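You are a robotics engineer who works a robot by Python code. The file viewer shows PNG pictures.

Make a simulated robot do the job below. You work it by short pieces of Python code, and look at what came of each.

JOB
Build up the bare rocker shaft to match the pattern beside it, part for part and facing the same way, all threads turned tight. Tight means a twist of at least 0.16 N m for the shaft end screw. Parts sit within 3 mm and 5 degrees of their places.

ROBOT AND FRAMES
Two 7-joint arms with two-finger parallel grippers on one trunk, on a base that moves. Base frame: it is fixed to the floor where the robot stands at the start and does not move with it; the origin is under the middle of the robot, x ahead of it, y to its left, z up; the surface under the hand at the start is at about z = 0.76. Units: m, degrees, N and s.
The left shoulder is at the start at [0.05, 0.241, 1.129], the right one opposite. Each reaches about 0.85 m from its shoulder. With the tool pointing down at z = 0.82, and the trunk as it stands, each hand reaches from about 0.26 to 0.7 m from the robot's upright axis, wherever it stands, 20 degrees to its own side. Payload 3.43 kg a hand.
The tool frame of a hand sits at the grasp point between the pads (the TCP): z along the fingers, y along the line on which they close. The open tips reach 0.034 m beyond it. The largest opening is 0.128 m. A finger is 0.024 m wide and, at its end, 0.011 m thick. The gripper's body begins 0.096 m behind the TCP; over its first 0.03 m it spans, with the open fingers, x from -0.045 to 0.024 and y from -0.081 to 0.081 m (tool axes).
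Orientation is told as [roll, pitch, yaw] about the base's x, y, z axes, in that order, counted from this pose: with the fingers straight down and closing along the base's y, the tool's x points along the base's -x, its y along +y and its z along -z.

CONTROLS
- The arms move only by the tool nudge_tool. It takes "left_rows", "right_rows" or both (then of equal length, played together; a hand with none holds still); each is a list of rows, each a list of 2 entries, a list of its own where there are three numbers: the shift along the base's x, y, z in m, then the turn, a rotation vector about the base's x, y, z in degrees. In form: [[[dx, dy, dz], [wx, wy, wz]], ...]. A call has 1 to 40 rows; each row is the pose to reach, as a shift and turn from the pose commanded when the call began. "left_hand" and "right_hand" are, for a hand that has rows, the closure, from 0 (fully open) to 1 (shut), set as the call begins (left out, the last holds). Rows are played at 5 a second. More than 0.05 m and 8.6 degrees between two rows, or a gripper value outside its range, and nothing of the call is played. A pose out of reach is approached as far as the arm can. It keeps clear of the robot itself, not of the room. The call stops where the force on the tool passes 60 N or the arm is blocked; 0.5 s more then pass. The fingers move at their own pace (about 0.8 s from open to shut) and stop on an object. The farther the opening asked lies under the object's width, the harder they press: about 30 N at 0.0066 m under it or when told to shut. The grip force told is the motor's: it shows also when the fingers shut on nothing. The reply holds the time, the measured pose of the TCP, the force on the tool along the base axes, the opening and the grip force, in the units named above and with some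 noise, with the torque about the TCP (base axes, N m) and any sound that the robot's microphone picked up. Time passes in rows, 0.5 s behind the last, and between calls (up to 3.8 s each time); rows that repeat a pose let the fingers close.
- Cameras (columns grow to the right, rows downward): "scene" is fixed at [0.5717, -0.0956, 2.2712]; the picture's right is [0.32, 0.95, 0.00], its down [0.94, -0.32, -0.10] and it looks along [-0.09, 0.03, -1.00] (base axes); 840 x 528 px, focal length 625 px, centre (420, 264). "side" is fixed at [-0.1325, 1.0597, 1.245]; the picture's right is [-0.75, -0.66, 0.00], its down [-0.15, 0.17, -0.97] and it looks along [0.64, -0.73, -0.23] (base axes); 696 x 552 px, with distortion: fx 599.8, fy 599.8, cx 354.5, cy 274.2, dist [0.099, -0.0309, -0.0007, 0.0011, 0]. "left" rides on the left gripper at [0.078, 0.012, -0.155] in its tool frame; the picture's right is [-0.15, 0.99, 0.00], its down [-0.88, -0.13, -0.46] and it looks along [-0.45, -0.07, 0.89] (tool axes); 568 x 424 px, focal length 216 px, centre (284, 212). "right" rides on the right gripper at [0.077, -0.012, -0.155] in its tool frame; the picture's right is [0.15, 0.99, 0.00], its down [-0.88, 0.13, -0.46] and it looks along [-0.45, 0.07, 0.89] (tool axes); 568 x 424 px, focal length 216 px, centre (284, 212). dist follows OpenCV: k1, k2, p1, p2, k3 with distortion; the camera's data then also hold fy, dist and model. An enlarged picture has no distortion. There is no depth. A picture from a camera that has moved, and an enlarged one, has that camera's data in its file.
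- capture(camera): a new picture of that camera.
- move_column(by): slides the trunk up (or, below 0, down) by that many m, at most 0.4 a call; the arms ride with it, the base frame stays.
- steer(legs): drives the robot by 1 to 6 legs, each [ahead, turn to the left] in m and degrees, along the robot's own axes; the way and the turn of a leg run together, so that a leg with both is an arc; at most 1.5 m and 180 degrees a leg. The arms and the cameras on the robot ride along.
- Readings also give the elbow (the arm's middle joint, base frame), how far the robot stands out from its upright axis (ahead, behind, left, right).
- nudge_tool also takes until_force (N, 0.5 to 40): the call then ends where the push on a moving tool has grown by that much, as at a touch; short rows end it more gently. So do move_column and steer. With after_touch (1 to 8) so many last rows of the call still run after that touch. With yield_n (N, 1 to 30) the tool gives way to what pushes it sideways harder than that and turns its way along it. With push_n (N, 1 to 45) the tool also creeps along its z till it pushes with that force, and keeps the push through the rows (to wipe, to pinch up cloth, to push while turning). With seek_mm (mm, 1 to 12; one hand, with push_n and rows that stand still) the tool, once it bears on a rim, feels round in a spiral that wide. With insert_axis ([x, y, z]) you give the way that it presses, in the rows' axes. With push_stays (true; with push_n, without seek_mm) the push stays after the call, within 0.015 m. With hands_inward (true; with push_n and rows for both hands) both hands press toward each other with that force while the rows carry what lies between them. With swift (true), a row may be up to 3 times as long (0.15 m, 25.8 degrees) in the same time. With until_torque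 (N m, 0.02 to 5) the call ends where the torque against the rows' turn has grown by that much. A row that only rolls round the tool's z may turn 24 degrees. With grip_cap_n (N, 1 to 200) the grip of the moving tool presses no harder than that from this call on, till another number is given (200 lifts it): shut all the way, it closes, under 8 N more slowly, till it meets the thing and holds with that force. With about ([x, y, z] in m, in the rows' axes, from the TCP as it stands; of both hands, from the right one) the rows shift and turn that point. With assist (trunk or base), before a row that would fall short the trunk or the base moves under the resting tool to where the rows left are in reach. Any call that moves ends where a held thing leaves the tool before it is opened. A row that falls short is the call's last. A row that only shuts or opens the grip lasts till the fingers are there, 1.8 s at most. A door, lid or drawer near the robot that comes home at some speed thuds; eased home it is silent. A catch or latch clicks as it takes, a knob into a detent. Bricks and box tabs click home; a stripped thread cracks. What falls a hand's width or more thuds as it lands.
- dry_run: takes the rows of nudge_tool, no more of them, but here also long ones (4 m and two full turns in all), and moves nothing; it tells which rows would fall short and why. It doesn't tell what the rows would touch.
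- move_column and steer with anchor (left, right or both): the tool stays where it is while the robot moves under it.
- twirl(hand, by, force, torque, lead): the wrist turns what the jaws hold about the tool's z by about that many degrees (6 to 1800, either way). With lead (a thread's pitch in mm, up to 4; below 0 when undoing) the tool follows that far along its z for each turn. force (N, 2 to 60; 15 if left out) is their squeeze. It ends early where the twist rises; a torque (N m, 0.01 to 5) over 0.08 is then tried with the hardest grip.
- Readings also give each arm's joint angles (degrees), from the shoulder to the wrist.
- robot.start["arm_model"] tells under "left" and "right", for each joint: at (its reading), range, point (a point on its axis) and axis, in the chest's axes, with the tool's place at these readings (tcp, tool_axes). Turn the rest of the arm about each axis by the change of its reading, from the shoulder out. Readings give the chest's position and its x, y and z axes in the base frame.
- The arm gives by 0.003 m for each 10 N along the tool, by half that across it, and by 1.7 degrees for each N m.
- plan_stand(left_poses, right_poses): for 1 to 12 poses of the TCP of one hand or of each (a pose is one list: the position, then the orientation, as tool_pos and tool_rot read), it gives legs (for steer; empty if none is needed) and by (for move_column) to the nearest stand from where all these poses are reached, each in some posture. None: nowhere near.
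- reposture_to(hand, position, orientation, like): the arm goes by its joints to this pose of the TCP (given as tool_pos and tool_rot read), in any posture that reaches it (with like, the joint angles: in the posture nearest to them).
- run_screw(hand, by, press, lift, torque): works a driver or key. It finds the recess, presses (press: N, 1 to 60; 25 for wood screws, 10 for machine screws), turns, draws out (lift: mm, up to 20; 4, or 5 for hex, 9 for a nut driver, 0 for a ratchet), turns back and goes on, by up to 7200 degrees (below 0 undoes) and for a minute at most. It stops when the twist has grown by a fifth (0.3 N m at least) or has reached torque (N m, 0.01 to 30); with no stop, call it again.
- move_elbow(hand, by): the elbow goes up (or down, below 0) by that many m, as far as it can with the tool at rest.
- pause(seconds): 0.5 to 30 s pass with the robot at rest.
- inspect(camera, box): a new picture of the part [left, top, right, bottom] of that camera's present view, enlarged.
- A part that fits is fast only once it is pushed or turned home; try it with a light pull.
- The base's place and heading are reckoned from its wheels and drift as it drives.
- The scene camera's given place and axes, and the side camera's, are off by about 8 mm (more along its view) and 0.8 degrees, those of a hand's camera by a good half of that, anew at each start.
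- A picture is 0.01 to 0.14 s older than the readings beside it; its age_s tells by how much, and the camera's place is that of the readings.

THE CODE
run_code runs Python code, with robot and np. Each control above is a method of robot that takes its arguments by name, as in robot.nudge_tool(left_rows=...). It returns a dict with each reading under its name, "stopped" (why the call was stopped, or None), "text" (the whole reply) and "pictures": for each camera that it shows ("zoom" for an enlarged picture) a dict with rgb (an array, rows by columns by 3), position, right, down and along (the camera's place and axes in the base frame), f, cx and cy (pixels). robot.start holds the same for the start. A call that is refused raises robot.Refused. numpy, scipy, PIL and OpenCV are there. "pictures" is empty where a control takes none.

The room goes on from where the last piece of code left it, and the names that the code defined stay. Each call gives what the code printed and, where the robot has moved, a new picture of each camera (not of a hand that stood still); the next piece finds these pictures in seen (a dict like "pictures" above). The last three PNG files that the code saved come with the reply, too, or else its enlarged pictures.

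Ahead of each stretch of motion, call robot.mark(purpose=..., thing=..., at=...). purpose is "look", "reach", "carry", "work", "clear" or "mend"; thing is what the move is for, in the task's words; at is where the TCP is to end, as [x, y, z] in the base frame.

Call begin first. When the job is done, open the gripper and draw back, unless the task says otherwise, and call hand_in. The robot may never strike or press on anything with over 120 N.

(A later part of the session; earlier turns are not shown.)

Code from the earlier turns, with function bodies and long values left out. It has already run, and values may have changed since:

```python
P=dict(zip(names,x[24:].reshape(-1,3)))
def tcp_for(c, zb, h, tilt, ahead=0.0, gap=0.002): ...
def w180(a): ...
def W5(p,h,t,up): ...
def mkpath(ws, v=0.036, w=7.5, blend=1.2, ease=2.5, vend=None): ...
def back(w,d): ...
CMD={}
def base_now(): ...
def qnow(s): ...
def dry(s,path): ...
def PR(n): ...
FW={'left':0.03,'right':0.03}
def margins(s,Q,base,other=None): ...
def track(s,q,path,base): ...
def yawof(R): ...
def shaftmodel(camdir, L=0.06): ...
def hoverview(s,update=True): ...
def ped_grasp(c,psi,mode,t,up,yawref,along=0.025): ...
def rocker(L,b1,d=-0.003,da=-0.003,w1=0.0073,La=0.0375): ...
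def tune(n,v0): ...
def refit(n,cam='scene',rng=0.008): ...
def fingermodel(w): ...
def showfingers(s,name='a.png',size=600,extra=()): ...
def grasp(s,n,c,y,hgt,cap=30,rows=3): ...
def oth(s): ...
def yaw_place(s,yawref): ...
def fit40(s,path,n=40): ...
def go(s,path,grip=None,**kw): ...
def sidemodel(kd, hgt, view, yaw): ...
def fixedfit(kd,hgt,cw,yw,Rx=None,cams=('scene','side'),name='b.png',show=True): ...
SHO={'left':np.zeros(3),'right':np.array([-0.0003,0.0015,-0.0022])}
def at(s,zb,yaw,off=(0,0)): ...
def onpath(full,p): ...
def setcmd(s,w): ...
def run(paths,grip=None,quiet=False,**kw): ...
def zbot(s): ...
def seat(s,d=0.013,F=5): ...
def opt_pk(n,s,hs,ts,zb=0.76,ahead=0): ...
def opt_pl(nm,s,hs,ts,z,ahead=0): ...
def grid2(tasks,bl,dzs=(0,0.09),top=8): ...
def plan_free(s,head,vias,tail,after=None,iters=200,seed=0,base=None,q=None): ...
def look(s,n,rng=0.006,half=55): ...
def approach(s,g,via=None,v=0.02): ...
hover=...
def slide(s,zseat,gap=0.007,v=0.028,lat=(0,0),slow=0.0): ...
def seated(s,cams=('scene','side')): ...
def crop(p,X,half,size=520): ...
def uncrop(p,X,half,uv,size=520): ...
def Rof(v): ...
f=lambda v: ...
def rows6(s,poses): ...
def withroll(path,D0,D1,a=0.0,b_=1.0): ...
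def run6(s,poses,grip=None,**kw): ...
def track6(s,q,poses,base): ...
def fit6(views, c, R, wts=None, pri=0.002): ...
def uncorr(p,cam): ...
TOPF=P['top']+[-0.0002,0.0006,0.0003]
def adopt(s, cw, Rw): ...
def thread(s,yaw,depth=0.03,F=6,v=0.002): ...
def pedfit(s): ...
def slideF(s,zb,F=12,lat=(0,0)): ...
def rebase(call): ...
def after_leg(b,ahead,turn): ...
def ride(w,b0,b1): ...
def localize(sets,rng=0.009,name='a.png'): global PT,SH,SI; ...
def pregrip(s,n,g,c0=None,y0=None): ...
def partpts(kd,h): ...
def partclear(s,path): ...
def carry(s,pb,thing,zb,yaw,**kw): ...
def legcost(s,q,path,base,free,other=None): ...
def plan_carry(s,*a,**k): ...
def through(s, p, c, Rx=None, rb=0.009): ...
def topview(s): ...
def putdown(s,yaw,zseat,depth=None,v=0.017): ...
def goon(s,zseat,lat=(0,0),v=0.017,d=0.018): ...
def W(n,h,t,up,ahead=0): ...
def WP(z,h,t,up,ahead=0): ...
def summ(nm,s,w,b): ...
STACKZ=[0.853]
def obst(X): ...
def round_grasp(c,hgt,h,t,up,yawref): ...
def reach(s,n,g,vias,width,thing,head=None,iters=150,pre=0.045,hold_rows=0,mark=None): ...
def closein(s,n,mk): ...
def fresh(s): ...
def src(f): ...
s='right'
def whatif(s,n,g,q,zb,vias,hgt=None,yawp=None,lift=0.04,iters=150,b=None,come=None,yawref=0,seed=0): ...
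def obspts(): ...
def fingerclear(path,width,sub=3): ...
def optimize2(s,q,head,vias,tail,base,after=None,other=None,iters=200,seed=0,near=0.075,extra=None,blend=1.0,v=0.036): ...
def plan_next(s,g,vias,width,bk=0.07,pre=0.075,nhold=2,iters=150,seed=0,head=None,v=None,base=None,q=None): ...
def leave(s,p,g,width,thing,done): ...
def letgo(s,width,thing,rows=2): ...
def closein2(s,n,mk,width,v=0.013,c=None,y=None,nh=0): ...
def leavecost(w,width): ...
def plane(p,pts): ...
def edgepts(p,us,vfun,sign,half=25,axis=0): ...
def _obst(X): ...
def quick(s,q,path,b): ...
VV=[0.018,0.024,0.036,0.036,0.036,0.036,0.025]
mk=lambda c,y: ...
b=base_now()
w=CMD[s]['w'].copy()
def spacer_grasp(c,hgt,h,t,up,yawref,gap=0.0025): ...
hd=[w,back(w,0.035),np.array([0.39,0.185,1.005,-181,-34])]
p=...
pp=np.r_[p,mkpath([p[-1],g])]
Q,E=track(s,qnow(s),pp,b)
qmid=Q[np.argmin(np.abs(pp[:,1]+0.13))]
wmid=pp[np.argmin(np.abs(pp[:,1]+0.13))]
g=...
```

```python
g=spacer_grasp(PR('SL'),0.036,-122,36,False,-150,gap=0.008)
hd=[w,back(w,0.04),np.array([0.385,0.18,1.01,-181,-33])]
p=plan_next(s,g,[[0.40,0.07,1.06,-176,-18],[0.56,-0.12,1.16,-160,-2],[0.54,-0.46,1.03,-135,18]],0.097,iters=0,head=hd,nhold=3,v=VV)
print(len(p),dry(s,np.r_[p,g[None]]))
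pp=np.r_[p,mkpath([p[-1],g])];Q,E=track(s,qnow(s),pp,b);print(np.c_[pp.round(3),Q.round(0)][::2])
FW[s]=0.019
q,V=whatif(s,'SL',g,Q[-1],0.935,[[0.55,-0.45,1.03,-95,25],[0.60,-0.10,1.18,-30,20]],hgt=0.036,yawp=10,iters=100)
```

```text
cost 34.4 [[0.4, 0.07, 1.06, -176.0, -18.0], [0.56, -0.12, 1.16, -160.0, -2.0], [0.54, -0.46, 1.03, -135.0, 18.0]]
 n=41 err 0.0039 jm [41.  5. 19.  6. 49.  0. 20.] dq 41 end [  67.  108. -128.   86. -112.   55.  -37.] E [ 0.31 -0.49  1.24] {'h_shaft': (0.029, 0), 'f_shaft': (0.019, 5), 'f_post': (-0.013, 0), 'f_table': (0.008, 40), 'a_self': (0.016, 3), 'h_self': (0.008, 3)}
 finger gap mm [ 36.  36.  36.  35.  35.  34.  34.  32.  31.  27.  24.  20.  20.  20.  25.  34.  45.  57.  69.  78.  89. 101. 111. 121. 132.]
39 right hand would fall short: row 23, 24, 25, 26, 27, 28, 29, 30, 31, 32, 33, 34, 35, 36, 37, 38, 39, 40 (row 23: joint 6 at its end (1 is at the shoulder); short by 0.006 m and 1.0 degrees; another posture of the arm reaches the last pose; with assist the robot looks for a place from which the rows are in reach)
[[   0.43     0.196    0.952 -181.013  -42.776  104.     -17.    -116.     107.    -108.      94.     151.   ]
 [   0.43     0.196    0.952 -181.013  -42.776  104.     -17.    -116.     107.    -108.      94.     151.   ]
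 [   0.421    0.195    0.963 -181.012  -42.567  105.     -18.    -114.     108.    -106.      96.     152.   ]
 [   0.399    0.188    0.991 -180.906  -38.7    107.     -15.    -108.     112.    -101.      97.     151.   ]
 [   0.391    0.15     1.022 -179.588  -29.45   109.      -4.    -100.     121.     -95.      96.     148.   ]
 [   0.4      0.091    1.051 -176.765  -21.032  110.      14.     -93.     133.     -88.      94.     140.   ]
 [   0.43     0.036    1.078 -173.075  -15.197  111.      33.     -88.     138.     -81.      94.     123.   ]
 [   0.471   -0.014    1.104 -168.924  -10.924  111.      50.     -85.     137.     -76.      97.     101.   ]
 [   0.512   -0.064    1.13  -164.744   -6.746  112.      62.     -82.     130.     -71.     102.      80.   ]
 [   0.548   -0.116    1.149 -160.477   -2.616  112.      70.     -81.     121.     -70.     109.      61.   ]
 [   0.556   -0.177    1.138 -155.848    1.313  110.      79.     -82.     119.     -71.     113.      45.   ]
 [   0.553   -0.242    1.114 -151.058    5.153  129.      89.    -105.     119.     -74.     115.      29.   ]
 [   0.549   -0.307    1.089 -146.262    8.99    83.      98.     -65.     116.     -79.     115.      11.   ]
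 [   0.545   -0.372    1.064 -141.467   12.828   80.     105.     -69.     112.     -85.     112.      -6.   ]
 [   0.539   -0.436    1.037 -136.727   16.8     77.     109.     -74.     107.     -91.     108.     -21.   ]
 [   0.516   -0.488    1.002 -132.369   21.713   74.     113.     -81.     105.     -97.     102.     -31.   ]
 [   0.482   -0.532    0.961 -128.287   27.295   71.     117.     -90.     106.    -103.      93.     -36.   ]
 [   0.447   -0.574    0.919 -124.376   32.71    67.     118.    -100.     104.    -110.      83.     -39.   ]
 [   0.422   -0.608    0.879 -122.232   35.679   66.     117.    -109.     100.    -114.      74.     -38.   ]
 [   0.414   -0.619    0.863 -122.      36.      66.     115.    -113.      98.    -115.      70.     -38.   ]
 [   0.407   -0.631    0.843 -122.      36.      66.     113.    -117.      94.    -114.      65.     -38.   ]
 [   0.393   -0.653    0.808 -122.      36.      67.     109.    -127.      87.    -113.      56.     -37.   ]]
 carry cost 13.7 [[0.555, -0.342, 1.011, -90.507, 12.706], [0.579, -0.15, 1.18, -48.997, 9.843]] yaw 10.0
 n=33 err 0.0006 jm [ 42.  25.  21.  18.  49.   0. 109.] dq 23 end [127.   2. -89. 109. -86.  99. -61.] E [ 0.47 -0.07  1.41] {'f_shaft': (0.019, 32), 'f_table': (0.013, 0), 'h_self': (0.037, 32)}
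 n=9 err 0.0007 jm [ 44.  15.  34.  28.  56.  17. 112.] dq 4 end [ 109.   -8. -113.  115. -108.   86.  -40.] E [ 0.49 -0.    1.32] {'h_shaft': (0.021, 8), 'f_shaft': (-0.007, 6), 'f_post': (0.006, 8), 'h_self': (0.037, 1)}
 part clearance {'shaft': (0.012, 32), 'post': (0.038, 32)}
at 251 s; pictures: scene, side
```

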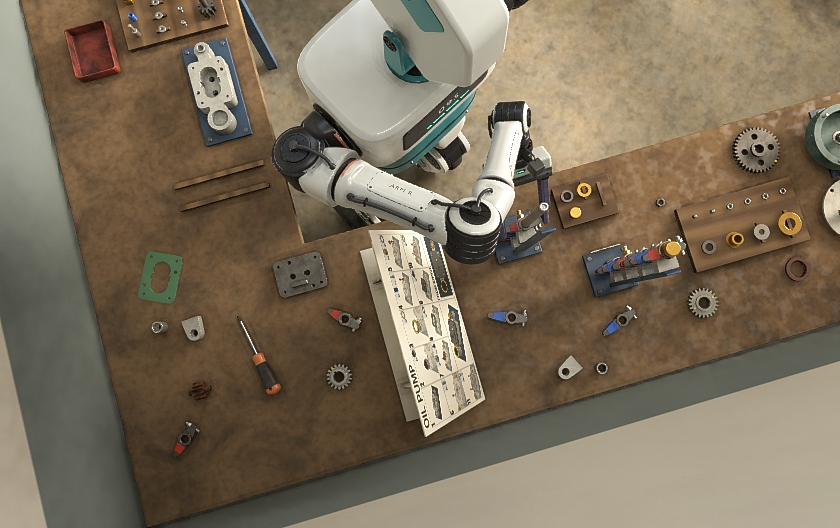

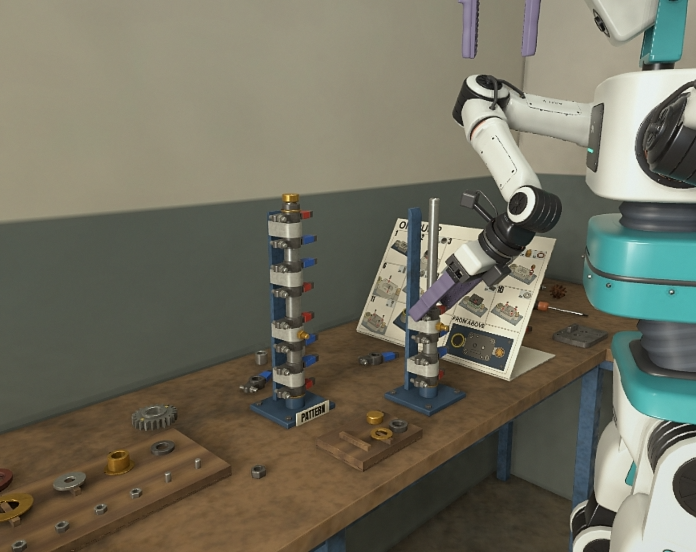

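```python
for V in ([[0.40,0.07,1.06,-178,-20],[0.56,-0.12,1.15,-170,-18],[0.55,-0.42,0.98,-145,0]],[[0.40,0.07,1.06,-178,-20],[0.56,-0.12,1.15,-170,-18],[0.54,-0.40,1.0,-150,-6]]):
    p=plan_next(s,g,V,0.097,iters=0,head=hd,nhold=3,v=VV)
    print(len(p),dry(s,np.r_[p,g[None]]))
pp=np.r_[p,mkpath([p[-1],g])];Q,E=track(s,qnow(s),pp,b);print(np.c_[pp.round(3),Q.round(0)][::2])
D=margins(s,Q,b,oth(s));print({k:round(float(v.min()),3) for k,v in D.items()})
```

```text
cost 31.9 [[0.4, 0.07, 1.06, -178.0, -20.0], [0.56, -0.12, 1.15, -170.0, -18.0], [0.55, -0.42, 0.98, -145.0, 0.0]]
 n=40 err 0.0006 jm [55.  5. 10.  2. 41. 12. 20.] dq 10 end [  92.  117. -137.   86. -123.   67.  -44.] E [ 0.26 -0.49  1.21] {'h_shaft': (0.029, 0), 'f_shaft': (0.018, 5), 'f_post': (-0.013, 0), 'f_board': (0.038, 18), 'f_table': (0.008, 39), 'a_self': (0.016, 3), 'h_self': (0.008, 3)}
 finger gap mm [ 36.  36.  36.  35.  35.  34.  34.  32.  30.  26.  24.  19.  19.  19.  26.  35.  48.  59.  71.  82.  93. 105. 115. 126. 138.]
38 every row is in reach
 cost 32.2 [[0.4, 0.07, 1.06, -178.0, -20.0], [0.56, -0.12, 1.15, -170.0, -18.0], [0.54, -0.4, 1.0, -150.0, -6.0]]
 n=40 err 0.0005 jm [55.  5. 10.  2. 40. 12. 20.] dq 10 end [  93.  117. -137.   86. -123.   67.  -45.] E [ 0.25 -0.49  1.2 ] {'h_shaft': (0.029, 0), 'f_shaft': (0.018, 5), 'f_post': (-0.013, 0), 'f_board': (0.041, 18), 'f_table': (0.008, 39), 'a_self': (0.016, 3), 'h_self': (0.008, 3)}
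 finger gap mm [ 36.  36.  36.  35.  35.  34.  34.  32.  30.  26.  24.  19.  19.  19.  25.  34.  47.  58.  70.  80.  92. 104. 113. 124. 136.]
38 every row is in reach
[[   0.43     0.196    0.952 -181.013  -42.776  104.     -17.    -116.     107.    -108.      94.     151.   ]
 [   0.43     0.196    0.952 -181.013  -42.776  104.     -17.    -116.     107.    -108.      94.     151.   ]
 [   0.421    0.195    0.963 -181.013  -42.563  105.     -18.    -114.     108.    -106.      96.     152.   ]
 [   0.399    0.187    0.991 -180.943  -38.623  107.     -15.    -108.     112.    -101.      97.     151.   ]
 [   0.391    0.149    1.023 -180.116  -29.798  109.      -4.    -100.     122.     -95.      96.     149.   ]
 [   0.401    0.088    1.052 -178.424  -22.691  111.      12.     -94.     133.     -88.      95.     143.   ]
 [   0.432    0.033    1.078 -176.421  -19.726  112.      30.     -90.     140.     -84.      96.     130.   ]
 [   0.474   -0.018    1.102 -174.287  -19.072  114.      48.     -87.     142.     -81.      98.     112.   ]
 [   0.517   -0.069    1.126 -172.135  -18.526  115.      64.     -85.     139.     -80.     100.      92.   ]
 [   0.55    -0.122    1.138 -169.539  -17.571  115.      76.     -84.     135.     -80.     103.      73.   ]
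 [   0.555   -0.182    1.116 -165.555  -15.329  114.      91.     -84.     135.     -82.     102.      55.   ]
 [   0.551   -0.244    1.083 -161.122  -12.673  111.     104.     -87.     134.     -85.     100.      35.   ]
 [   0.547   -0.307    1.05  -156.678  -10.005  109.     115.     -91.     129.     -88.      99.      16.   ]
 [   0.541   -0.368    1.017 -152.086   -6.944  107.     121.     -94.     122.     -92.      97.      -2.   ]
 [   0.523   -0.428    0.986 -145.93     0.283  104.     123.     -97.     114.     -95.      97.     -18.   ]
 [   0.492   -0.484    0.956 -138.2     11.702   98.     123.    -101.     109.    -101.      98.     -31.   ]
 [   0.461   -0.54     0.927 -130.346   23.48    93.     123.    -106.     106.    -111.      95.     -40.   ]
 [   0.432   -0.59     0.896 -123.828   33.257   89.     122.    -114.     103.    -120.      88.     -44.   ]
 [   0.416   -0.616    0.867 -122.086   35.87    88.     121.    -121.      99.    -123.      82.     -44.   ]
 [   0.412   -0.622    0.858 -122.      36.      89.     121.    -123.      97.    -124.      80.     -44.   ]
 [   0.399   -0.644    0.823 -122.      36.      91.     119.    -131.      90.    -124.      72.     -44.   ]
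 [   0.391   -0.656    0.803 -122.      36.      93.     117.    -137.      86.    -123.      67.     -45.   ]]
{'a_shaft': 0.066, 'h_shaft': 0.027, 'f_shaft': 0.018, 'a_post': 0.108, 'h_post': 0.074, 'f_post': -0.014, 'a_pattern': 0.243, 'h_pattern': 0.19, 'f_pattern': 0.126, 'a_board': 0.183, 'h_board': 0.156, 'f_board': 0.041, 'a_table': 0.179, 'h_table': 0.097, 'f_table': 0.008, 'a_wall': 0.229, 'h_wall': 0.155, 'f_wall': 0.109, 'a_self': 0.016, 'h_self': 0.008, 'other': 0.25}
at 251 s; pictures: scene, side
```

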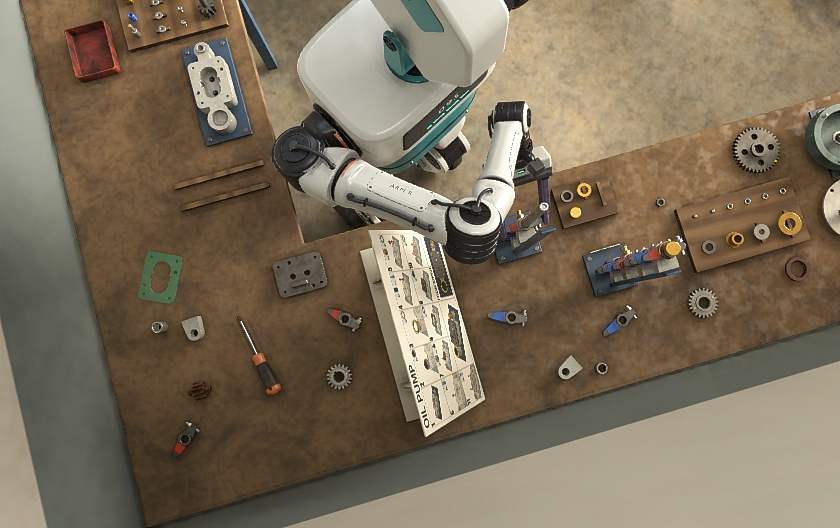

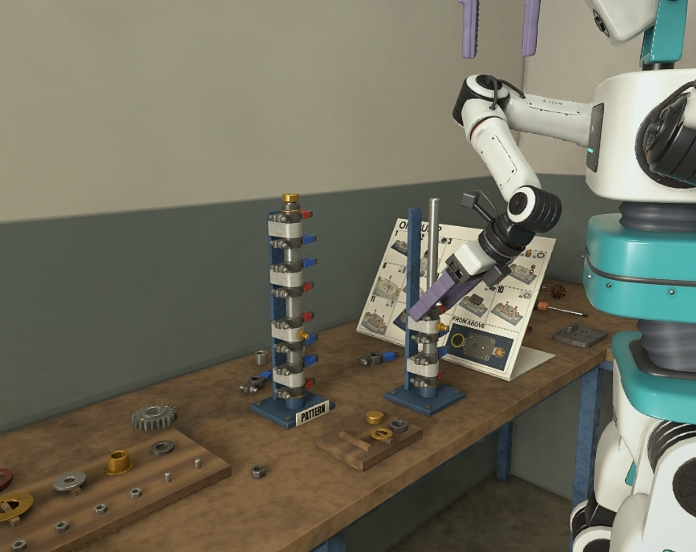

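```python
p=plan_next(s,g,[[0.40,0.07,1.06,-178,-17],[0.575,-0.12,1.16,-170,-15],[0.55,-0.40,1.0,-150,-6]],0.097,iters=0,head=hd,nhold=3,v=VV)
r=leave(s,p,g,0.097,'long spacer','red rocker')
c,y=look(s,'SL')
cw,yw,ims=fixedfit('R',0.018,np.r_[TOPF[:2],0.934],-93,name='a.png');print(cw)
```

```text
cost 28.4 [[0.4, 0.07, 1.06, -178.0, -17.0], [0.575, -0.12, 1.16, -170.0, -15.0], [0.55, -0.4, 1.0, -150.0, -6.0]]
 n=41 err 0.0005 jm [55.  5. 10.  5. 41. 10. 20.] dq 9 end [  92.  117. -137.   86. -123.   67.  -44.] E [ 0.26 -0.49  1.21] {'h_shaft': (0.029, 0), 'f_shaft': (0.019, 5), 'f_post': (-0.013, 0), 'f_table': (0.008, 40), 'a_self': (0.016, 3), 'h_self': (0.008, 3)}
 finger gap mm [ 36.  36.  36.  35.  35.  34.  34.  32.  31.  27.  24.  19.  19.  19.  25.  33.  45.  56.  67.  77.  88.  99. 108. 118. 129.]
39 every row is in reach
t 260.0 stopped: None base [0.1063, 0.0166, 24.8] chest [0.1053, 0.0168, 1.219]
  right [0.4137, -0.6206, 0.8629] [0.0, -35.9, -121.5] F [0.0, 0.5, 0.7] M [0.01, -0.01, 0.02] w 0.0971 0.1 q [79.5, 119.1, -117.6, 98.1, -119.6, 76.9, -42.7] E [0.2467, -0.4911, 1.2341]
  extra {"right joints allow a turn about the tool's z of": [250.0, -130.0], 'stops so far': '1, the hardest at 95 N'}
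   right miss mm [-0.2 -0.9 -1.4] deg [ 0.08 -0.15  0.3 ]
  SL seen vs map mm [4.  2.4 0. ] yaw +0.0 score 0.80
 fixed cams: shift mm [-0.1 -0.5 -0.1] yaw -93.0 score 0.37  part - shaft top mm [  -0.3    0.1 -194.4]
[0.4464 0.1953 0.9339]
at 260 s; pictures: scene, right, side, b.png, a.png
```

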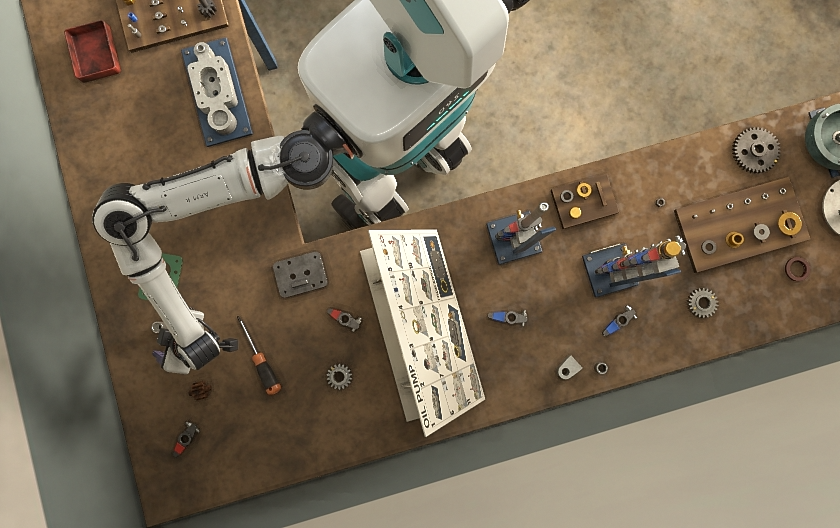

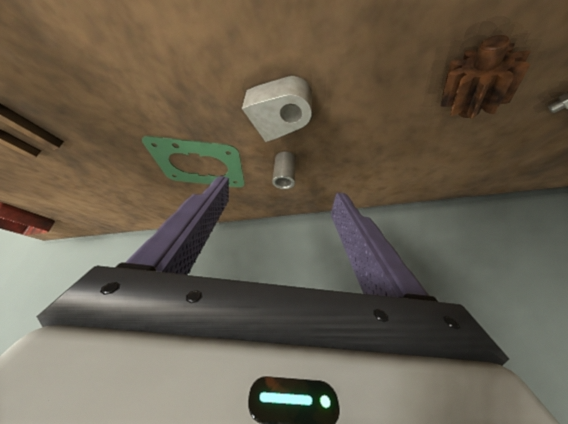

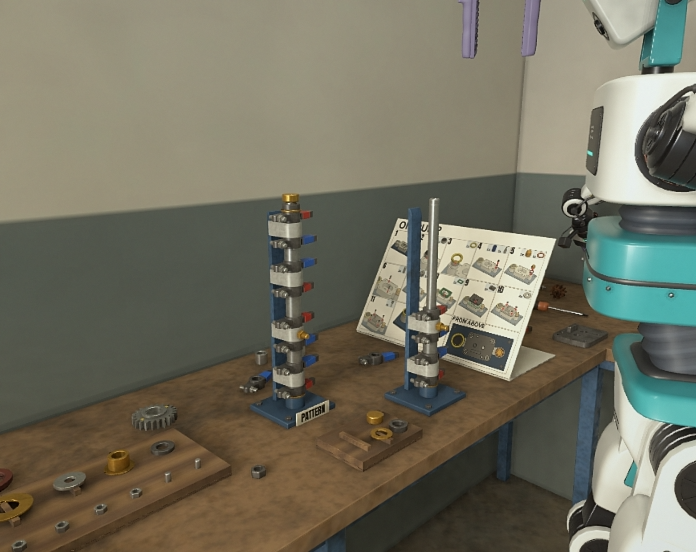

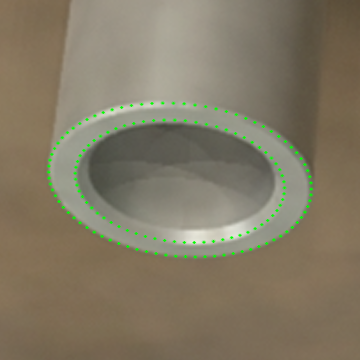

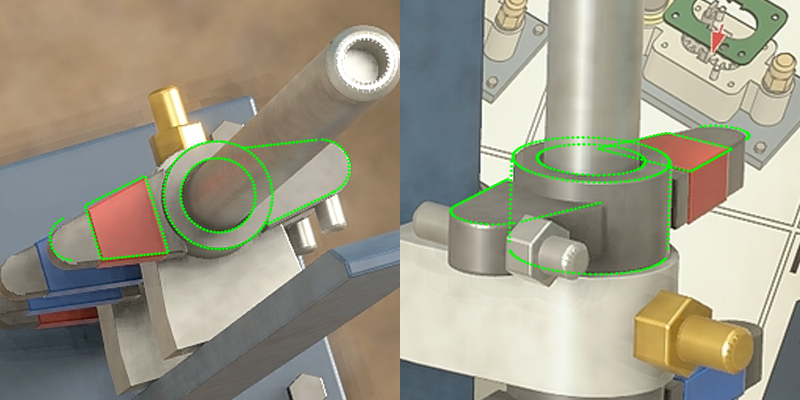

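```python
mk=lambda c,y:spacer_grasp(c,0.036,-122,36,False,-150,gap=0.008)
c,y=closein2(s,'SL',mk,0.046,c=c+[-0.0004,-0.0007,0],y=y,v=0.016)
```

```text
n=9 err 0.0006 jm [ 87.  28.  14.  47.  44.  39. 130.] dq 3 end [  83.  114. -133.   86. -118.   63.  -42.] E [ 0.27 -0.49  1.22] {'f_table': (0.008, 7)}
9 rows
t 261.8 stopped: None base [0.1063, 0.0166, 24.8] chest [0.1054, 0.0168, 1.2187]
  right [0.3935, -0.6532, 0.8039] [-0.2, -36.1, -121.7] F [0.2, -0.3, -0.1] M [0.01, 0.0, 0.03] w 0.0461 0.1 q [82.6, 113.5, -132.9, 86.6, -118.2, 63.2, -41.9] E [0.2741, -0.4925, 1.2212]
  extra {"right joints allow a turn about the tool's z of": [250.0, -130.0], 'stops so far': '1, the hardest at 95 N'}
   right miss mm [ 0.2 -1.   0.2] deg [0.03 0.08 0.17]
 seen vs planned mm [ 0.4 -1.5  0. ] yaw 0.0 score 0.68  hand off (along, closing, up) [-0.9 -0.7  1.2] [0.2 0. ]
at 262 s; pictures: scene, right, side, a.png
```

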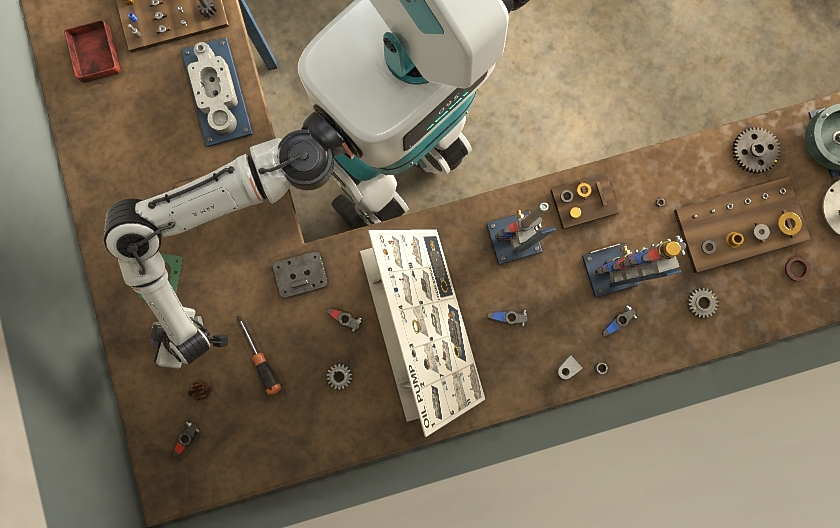

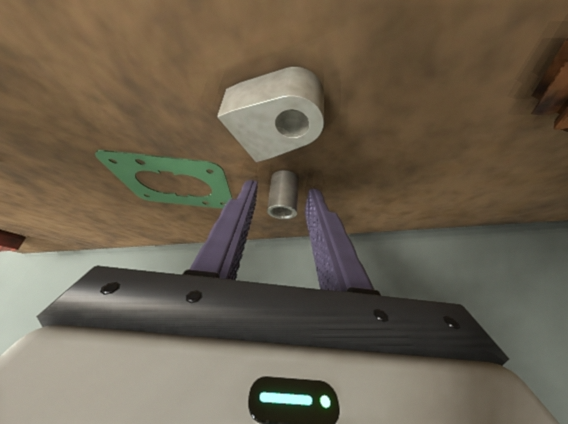

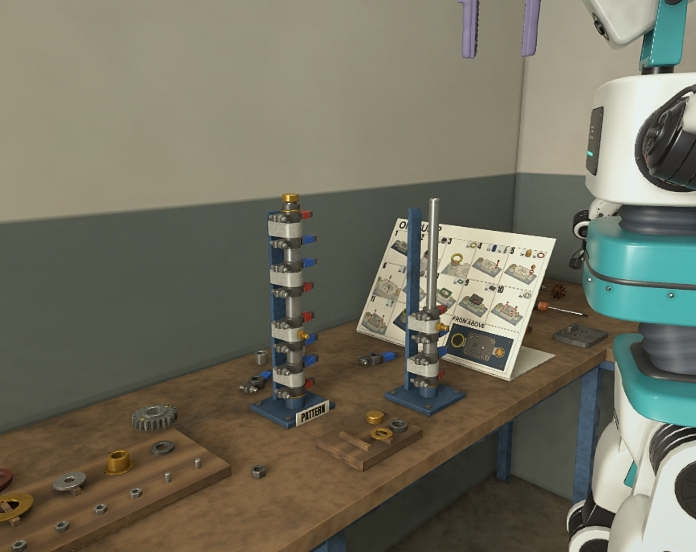

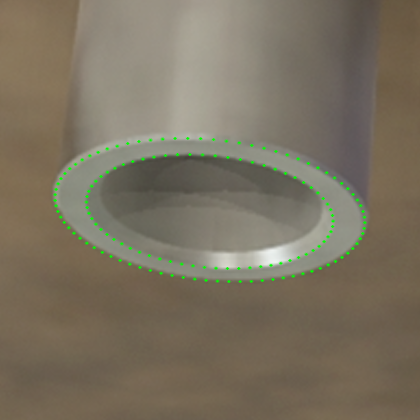

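```python
grasp(s,'SL',c,y,0.036,cap=200)
FW[s]=0.019;yaw=15.;SHO[s]=np.array([-0.0005,0.0003,0.0])
pb,bot=plan_carry(s,yaw,0.935,[[0.53,-0.40,0.99,-100,10],[0.60,-0.13,1.17,-45,8]],iters=200);partclear(s,pb)
Q,E=track(s,qnow(s),pb,base_now());print(np.c_[pb.round(3),Q.round(0)][::2]);print(dry(s,np.r_[pb,mkpath([pb[-1],bot])]))
```

```text
t 263.0 stopped: None base [0.1063, 0.0166, 24.8] chest [0.1053, 0.0168, 1.2187]
  right [0.3937, -0.6531, 0.804] [-0.1, -36.1, -121.7] F [-0.1, 1.0, -0.4] M [-0.01, -0.01, -0.03] w 0.0248 30.4 q [82.5, 113.5, -132.8, 86.6, -118.3, 63.2, -41.9] E [0.2741, -0.4925, 1.2212]
  extra {"right joints allow a turn about the tool's z of": [250.0, -130.0], 'stops so far': '1, the hardest at 95 N'}
   right miss mm [ 0.4 -0.8  0.3] deg [0.05 0.05 0.21]
 on closing moved mm [-0.8  0.2  0. ] turn 0.0 score 0.63
 cl mm [-6.5 -0.3 14.5] tau 35.99 dyaw -121.79
 cost 14.5 [[0.541, -0.366, 0.968, -91.081, 6.615], [0.57, -0.164, 1.154, -45.0, 23.332]]
 n=33 err 0.0004 jm [ 37.  23.  16.  13.  45.   0. 105.] dq 21 end [130.   4. -90. 111. -84.  94. -65.] E [ 0.47 -0.08  1.42] {'f_shaft': (0.021, 32), 'f_table': (0.014, 0), 'h_self': (0.033, 31)}
 n=9 err 0.0008 jm [ 40.  16.  34.  25.  56.  21. 108.] dq 4 end [ 113.   -7. -113.  118. -108.   82.  -43.] E [ 0.49 -0.01  1.33] {'h_shaft': (0.022, 8), 'f_shaft': (-0.008, 6), 'f_post': (0.009, 8), 'a_self': (0.045, 7), 'h_self': (0.032, 1)}
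 lowest near the shaft 0.000
 part clearance {'shaft': (0.012, 32), 'post': (0.039, 32)}
[[   0.396   -0.652    0.809 -121.77    35.782   82.     114.    -131.      88.    -118.      64.     -42.   ]
 [   0.408   -0.628    0.846 -119.281   33.416   79.     120.    -120.      96.    -119.      70.     -46.   ]
 [   0.434   -0.576    0.877 -113.68    28.093   78.     124.    -111.     107.    -117.      75.     -49.   ]
 [   0.464   -0.518    0.902 -107.384   22.109   79.     124.    -105.     115.    -113.      79.     -51.   ]
 [   0.494   -0.459    0.928 -101.061   16.114   81.     122.     -98.     120.    -107.      84.     -53.   ]
 [   0.522   -0.401    0.954  -94.44    10.677   84.     117.     -93.     123.    -101.      88.     -54.   ]
 [   0.542   -0.345    0.99   -85.646    9.33    86.     110.     -86.     126.     -96.      95.     -54.   ]
 [   0.551   -0.293    1.035  -74.338   12.706   89.     100.     -79.     130.     -94.     106.     -53.   ]
 [   0.559   -0.241    1.083  -62.563   16.958  112.      87.     -93.     131.     -90.     115.     -52.   ]
 [   0.564   -0.189    1.128  -50.737   21.113  131.      74.    -106.     130.     -83.     114.     -53.   ]
 [   0.556   -0.13     1.158  -38.664   24.544  132.      61.    -102.     129.     -78.     112.     -54.   ]
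 [   0.534   -0.066    1.174  -26.35    27.263  132.      49.     -98.     129.     -75.     109.     -54.   ]
 [   0.511   -0.001    1.188  -13.997   29.871  133.      37.     -94.     127.     -74.     105.     -56.   ]
 [   0.487    0.064    1.202   -1.68    32.469  133.      26.     -91.     123.     -76.     102.     -61.   ]
 [   0.463    0.128    1.212    9.367   34.798  132.      17.     -88.     117.     -79.      99.     -66.   ]
 [   0.44     0.18     1.199   14.425   35.865  131.       8.     -89.     112.     -83.      96.     -67.   ]
 [   0.432    0.196    1.186   15.      35.986  130.       4.     -90.     111.     -84.      94.     -65.   ]]
every row is in reach
at 263 s; pictures: scene, right, side, a.png
```

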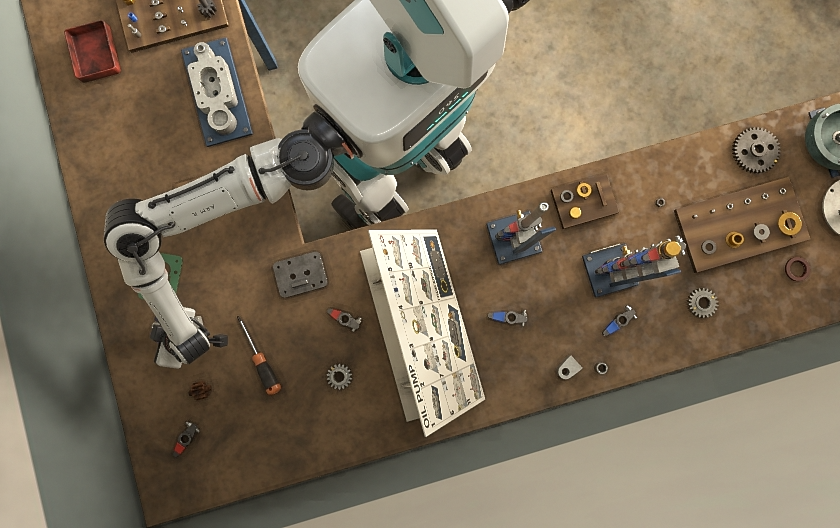

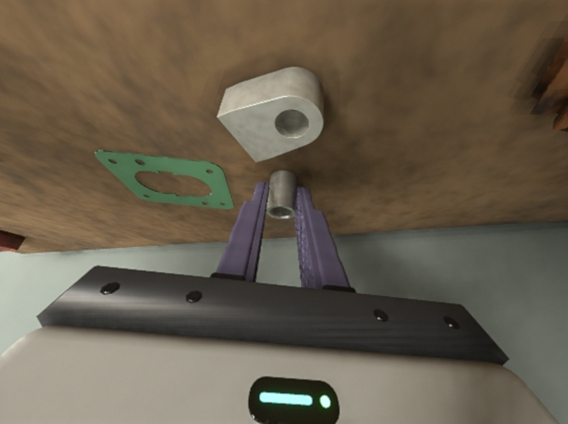

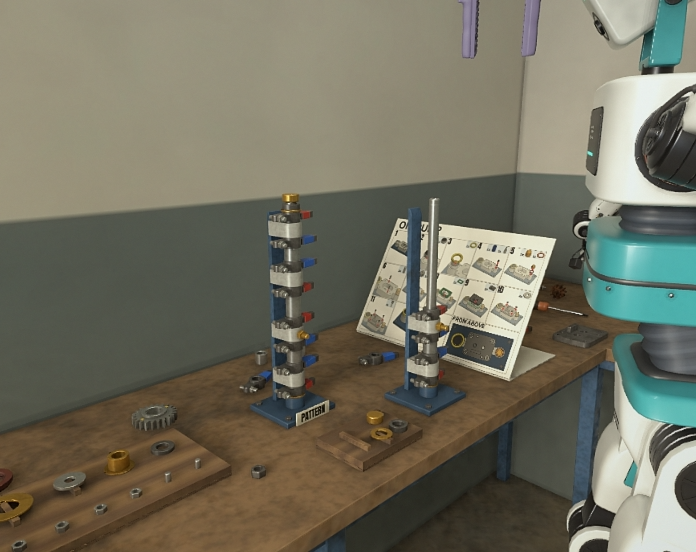

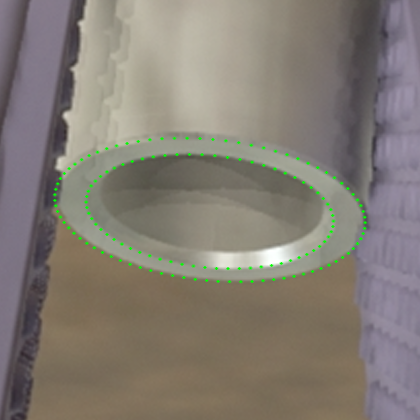

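```python
pb,bot=plan_carry(s,yaw,0.935,[[0.54,-0.38,0.99,-92,-2],[0.585,-0.15,1.155,-42,6]],iters=0,lift=0.055)
Q,E=track(s,qnow(s),pb,base_now());print(Q[:,5].round(0))
if Q[:,5].max()<113:
    r=carry(s,pb,'long spacer',0.935,yaw)
    if r: o1,o2=hover(s)
```

```text
cost 15.7 [[0.54, -0.38, 0.99, -92.0, -2.0], [0.585, -0.15, 1.155, -42.0, 6.0]]
 n=33 err 0.0004 jm [ 48.  19.  16.  22.  45.   0. 105.] dq 10 end [121.   4. -82. 111. -90. 104. -65.] E [ 0.49 -0.07  1.38] {'f_shaft': (0.021, 32), 'f_table': (0.015, 0), 'h_self': (0.033, 31)}
 n=9 err 0.0008 jm [ 50.  20.  39.  25.  50.  11. 108.] dq 4 end [ 103.   -3. -108.  118. -114.   92.  -46.] E [ 0.51 -0.02  1.28] {'h_shaft': (0.022, 8), 'f_shaft': (-0.008, 6), 'f_post': (0.009, 8), 'a_self': (0.045, 7), 'h_self': (0.032, 1)}
 lowest near the shaft 0.000
[ 64.  67.  71.  74.  75.  77.  79.  81.  83.  85.  87.  89.  92.  96. 101. 105. 109. 113. 115. 114. 115. 115. 114. 113. 113. 112. 111. 110. 108. 107. 105. 104. 104.]
at 263 s; pictures: none, as the robot has not moved
```

```python
import io,contextlib
def quiet(f,*a,**k):
    with contextlib.redirect_stdout(io.StringIO()): return f(*a,**k)
for V in ([[0.56,-0.38,0.98,-92,12],[0.62,-0.16,1.135,-42,25]],[[0.58,-0.38,0.98,-88,15],[0.65,-0.16,1.135,-35,25]],[[0.58,-0.38,0.98,-80,20],[0.65,-0.16,1.135,-20,30]],[[0.6,-0.38,0.98,-80,20],[0.68,-0.15,1.135,-15,30]],[[0.56,-0.38,0.98,-70,15],[0.62,-0.15,1.135,-5,25]]):
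    pb,bot=quiet(plan_carry,s,yaw,0.935,V,iters=0,lift=0.055);Q,E=track(s,qnow(s),pb,base_now());D=margins(s,Q,base_now())
    print(len(pb),'q6 %.0f q4 %.0f dq %.0f'%(Q[:,5].max(),Q[:,3].max(),np.abs(np.diff(Q,axis=0)).max()),{k:round(float(v.min()),3) for k,v in D.items() if 'board' in k or 'wall' in k},end='');partclear(s,pb)
```

```text
34 q6 115 q4 127 dq 13 {'a_board': 0.2, 'h_board': 0.117, 'f_board': 0.063, 'a_wall': 0.228, 'h_wall': 0.159, 'f_wall': 0.13} part clearance {'shaft': (0.012, 33), 'post': (0.039, 33), 'board': (0.057, 19)}
35 q6 115 q4 125 dq 8 {'a_board': 0.194, 'h_board': 0.111, 'f_board': 0.061, 'a_wall': 0.214, 'h_wall': 0.159, 'f_wall': 0.13} part clearance {'shaft': (0.012, 34), 'post': (0.039, 34), 'board': (0.055, 19)}
35 q6 115 q4 130 dq 6 {'a_board': 0.181, 'h_board': 0.1, 'f_board': 0.06, 'a_wall': 0.231, 'h_wall': 0.159, 'f_wall': 0.13} part clearance {'shaft': (0.012, 34), 'post': (0.039, 34), 'board': (0.056, 19)}
36 q6 115 q4 127 dq 6 {'a_board': 0.18, 'h_board': 0.099, 'f_board': 0.055, 'a_wall': 0.21, 'h_wall': 0.159, 'f_wall': 0.13} part clearance {'shaft': (0.012, 35), 'post': (0.039, 35), 'board': (0.051, 20)}
35 q6 115 q4 133 dq 7 {'a_board': 0.199, 'h_board': 0.124, 'f_board': 0.053, 'a_wall': 0.233, 'h_wall': 0.159, 'f_wall': 0.13} part clearance {'shaft': (0.012, 34), 'post': (0.039, 34), 'board': (0.052, 20)}
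at 263 s; pictures: none, as the robot has not moved
```

```python
pb,bot=plan_carry(s,yaw,0.935,[[0.58,-0.38,0.98,-80,20],[0.65,-0.16,1.135,-20,30]],iters=0,lift=0.055)
r=carry(s,pb,'long spacer',0.935,yaw)
if r: o1,o2=hover(s)
```

```text
cost 17.2 [[0.58, -0.38, 0.98, -80.0, 20.0], [0.65, -0.16, 1.135, -20.0, 30.0]]
 n=35 err 0.0003 jm [54. 25. 16. 14. 44.  0. 86.] dq 6 end [115.   3. -78. 111. -94. 110. -65.] E [ 0.5  -0.06  1.35] {'f_shaft': (0.021, 34), 'f_table': (0.015, 0), 'h_self': (0.033, 34)}
 n=9 err 0.0008 jm [ 55.  21.  43.  25.  46.   5. 108.] dq 4 end [  97.   -2. -104.  118. -118.   98.  -49.] E [ 0.52 -0.03  1.25] {'h_shaft': (0.022, 8), 'f_shaft': (-0.008, 6), 'f_post': (0.009, 8), 'a_self': (0.045, 7), 'h_self': (0.032, 1)}
 lowest near the shaft 0.000
 part clearance {'shaft': (0.012, 34), 'post': (0.039, 34), 'board': (0.056, 19)}
every row is in reach
t 270.5 stopped: None base [0.1063, 0.0166, 24.8] chest [0.1055, 0.015, 1.2215]
  right [0.4302, 0.1941, 1.1859] [0.0, -35.6, 15.0] F [-0.3, 0.4, -1.2] M [0.01, -0.03, 0.0] w 0.0248 30.6 q [128.4, 4.2, -88.5, 111.2, -84.7, 95.9, -64.9] E [0.4722, -0.0817, 1.4154]
  extra {"right joints allow a turn about the tool's z of": [240.0, -100.0], 'stops so far': '1, the hardest at 95 N'}
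   right miss mm [-1.1 -3.2 -0.3] deg [-0.09  0.34 -0.04]
 in hand: shift mm [-0.2  0.1  0. ] turn 0.0 score 0.63 lean deg [0.35 0.03]
 fixed cams: shift mm [-0.6  1.4  1.7] yaw 136.5 score 0.64  part - shaft top mm [-2.2 -1.2 49.2]
 arm offset by fixed cams mm [ 0.1 -1.1 -1.7]  in-hand yaw (world) 136.5
 arm offset by hand cam mm [ 0.3 -0.4 -1.7] score 0.55
at 271 s; pictures: scene, right, side, a.png
```

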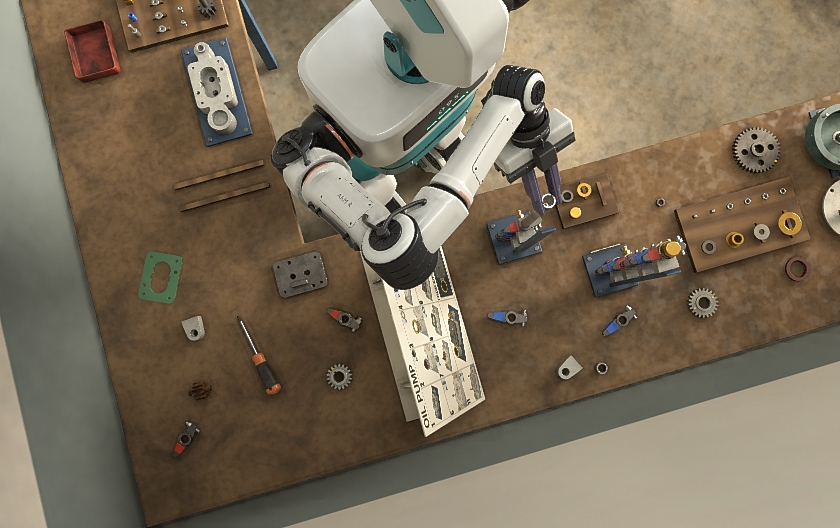

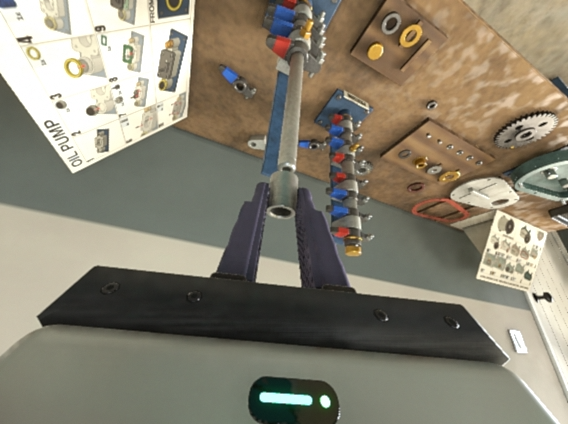

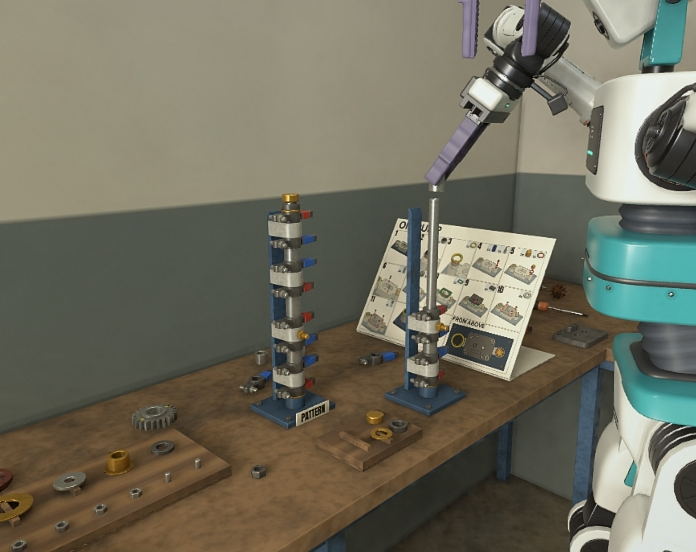

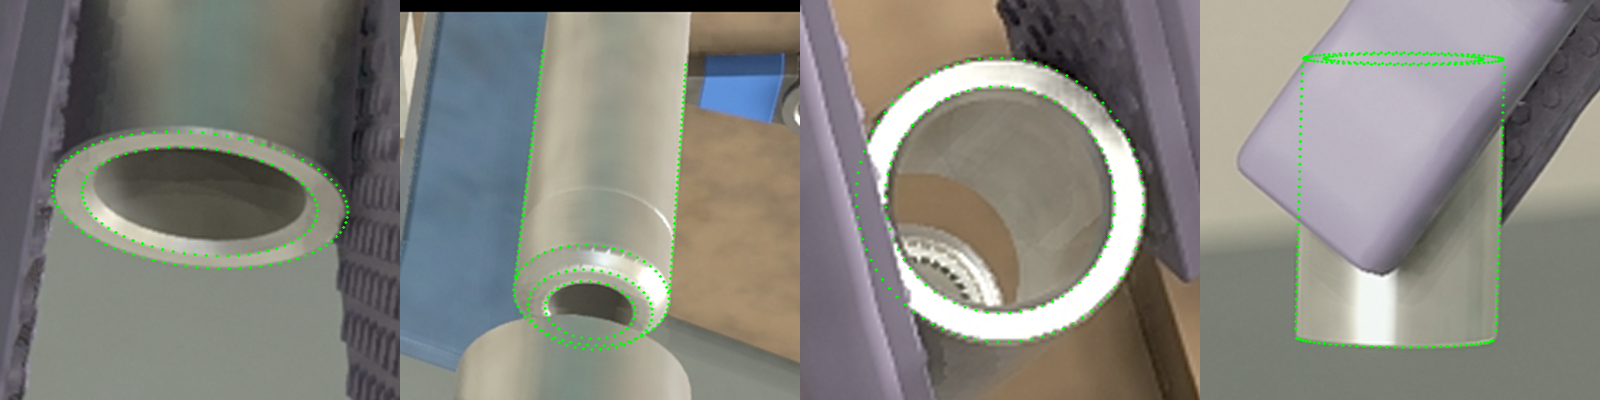

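```python
SHO[s]=np.array([0.0002,-0.0009,-0.0017])
r=putdown(s,yaw,0.935,depth=0.03)
seated(s)
```

```text
t 272.9 stopped: stopped in row 10 (right hand): the force on the tool changed by as much as was asked; the commanded pose now lies on the row's line, as far along as the tool got base [0.1063, 0.0166, 24.8] chest [0.1053, 0.0147, 1.2215]
  right [0.4333, 0.1955, 1.1697] [-0.4, -36.1, 15.5] F [-0.3, -3.1, -1.0] M [-0.08, 0.02, -0.04] w 0.0248 30.5 q [127.1, 3.4, -90.2, 112.3, -86.8, 94.8, -63.5] E [0.4778, -0.0794, 1.4087]
  extra {"right joints allow a turn about the tool's z of": [240.0, -100.0], 'stops so far': '1, the hardest at 95 N'}
   right miss mm [-1.7 -0.3 26.1] deg [-0.31  0.21  0.24]
 bottom - shaft top mm [-0.5  2.7 -3.7] yaw 137.1
CHECK
 in hand: shift mm [ 0. -0.  0.] turn 0.0 score 0.64 lean deg [-0.11  0.16]
 fixed cams: shift mm [ 0.3 -1.6  0.5] yaw 136.8 score 0.61  part - shaft top mm [-0.2  1.2 32.8]
 top z (world) 1.1611
at 273 s; pictures: scene, right, side, a.png
```

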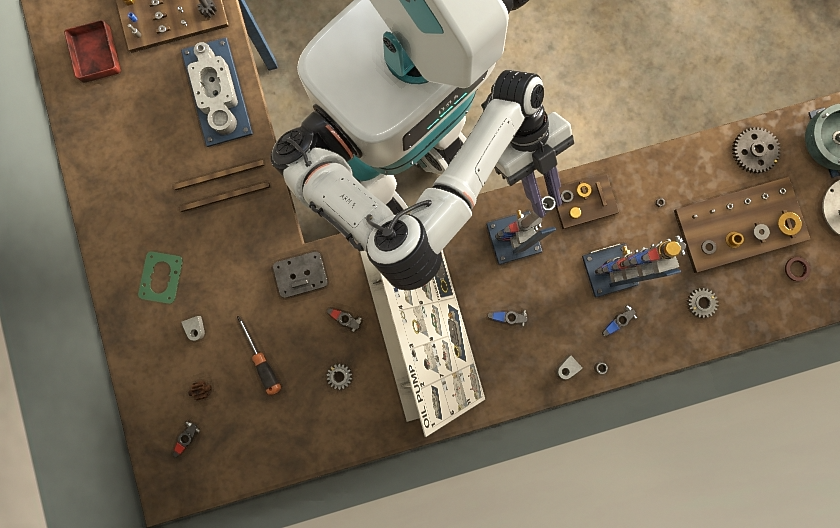

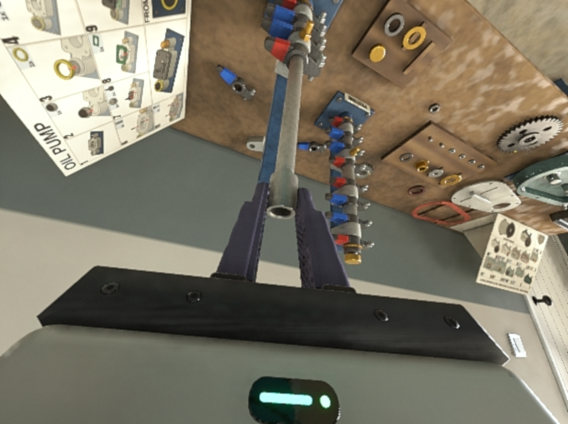

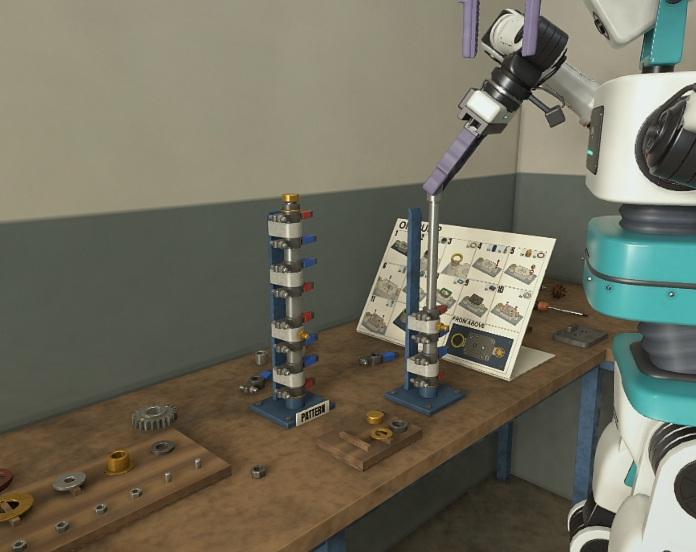

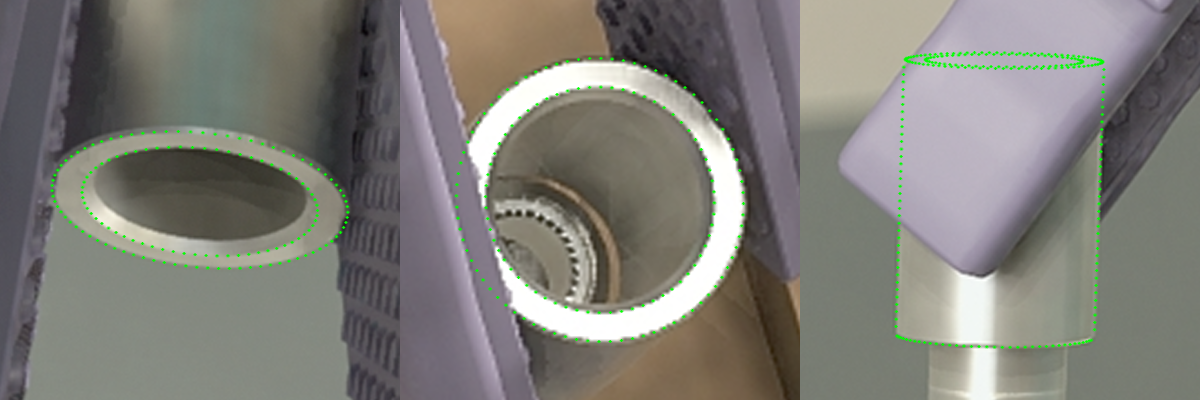

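```python
r=goon(s,0.935,lat=(0.0002,-0.0013),d=0.026)
seated(s)
```

```text
t 274.9 stopped: None base [0.1063, 0.0166, 24.8] chest [0.1055, 0.0151, 1.2215]
  right [0.4318, 0.1955, 1.1448] [-0.1, -36.3, 15.5] F [0.6, -0.3, -1.0] M [0.01, 0.01, 0.0] w 0.0248 29.9 q [125.3, 2.7, -92.5, 114.7, -89.5, 93.2, -60.4] E [0.4805, -0.0698, 1.3972]
  extra {"right joints allow a turn about the tool's z of": [230.0, -110.0], 'stops so far': '1, the hardest at 95 N'}
   right miss mm [-3.6 -1.1  3.2] deg [ 0.04 -0.02  0.36]
t 278.0 stopped: None base [0.1063, 0.0165, 24.8] chest [0.1053, 0.0148, 1.2215]
  right [0.4344, 0.1961, 0.9817] [-0.2, -36.3, 15.5] F [-0.6, -2.3, -0.2] M [-0.08, 0.03, -0.01] w 0.0248 30.0 q [110.4, -6.1, -111.9, 118.0, -109.7, 84.7, -43.8] E [0.494, -0.017, 1.3218]
  extra {"right joints allow a turn about the tool's z of": [230.0, -130.0], 'stops so far': '1, the hardest at 95 N'}
   right miss mm [ 1.5  0.9 -0.3] deg [-0.13  0.01 -0.06]
 bottom at 0.9390
t 279.2 stopped: stopped in row 4 (right hand): the force on the tool changed by as much as was asked; the commanded pose now lies on the row's line, as far along as the tool got base [0.1063, 0.0166, 24.8] chest [0.1054, 0.015, 1.2215]
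  right [0.4338, 0.1956, 0.9781] [-0.1, -36.3, 15.4] F [-0.1, -2.2, 0.2] M [-0.07, 0.05, 0.01] w 0.0248 29.7 q [110.0, -6.2, -112.4, 118.1, -110.3, 84.5, -43.3] E [0.4934, -0.0139, 1.3162]
  extra {"right joints allow a turn about the tool's z of": [230.0, -130.0], 'stops so far': '1, the hardest at 95 N'}
   right miss mm [1.5 0.5 7.3] deg [-0.    0.07 -0.07]
 bottom at 0.9346 yaw 137.1
 in hand: shift mm [0.2 0.  0. ] turn 0.0 score 0.31 lean deg [-0.28 -0.16]
 fixed cams: shift mm [ 0.3 -0.7 -0.5] yaw 136.9 score 0.35  part - shaft top mm [  -0.3    0.7 -157.9]
 top z (world) 0.9704
at 279 s; pictures: scene, right, side, a.png
```

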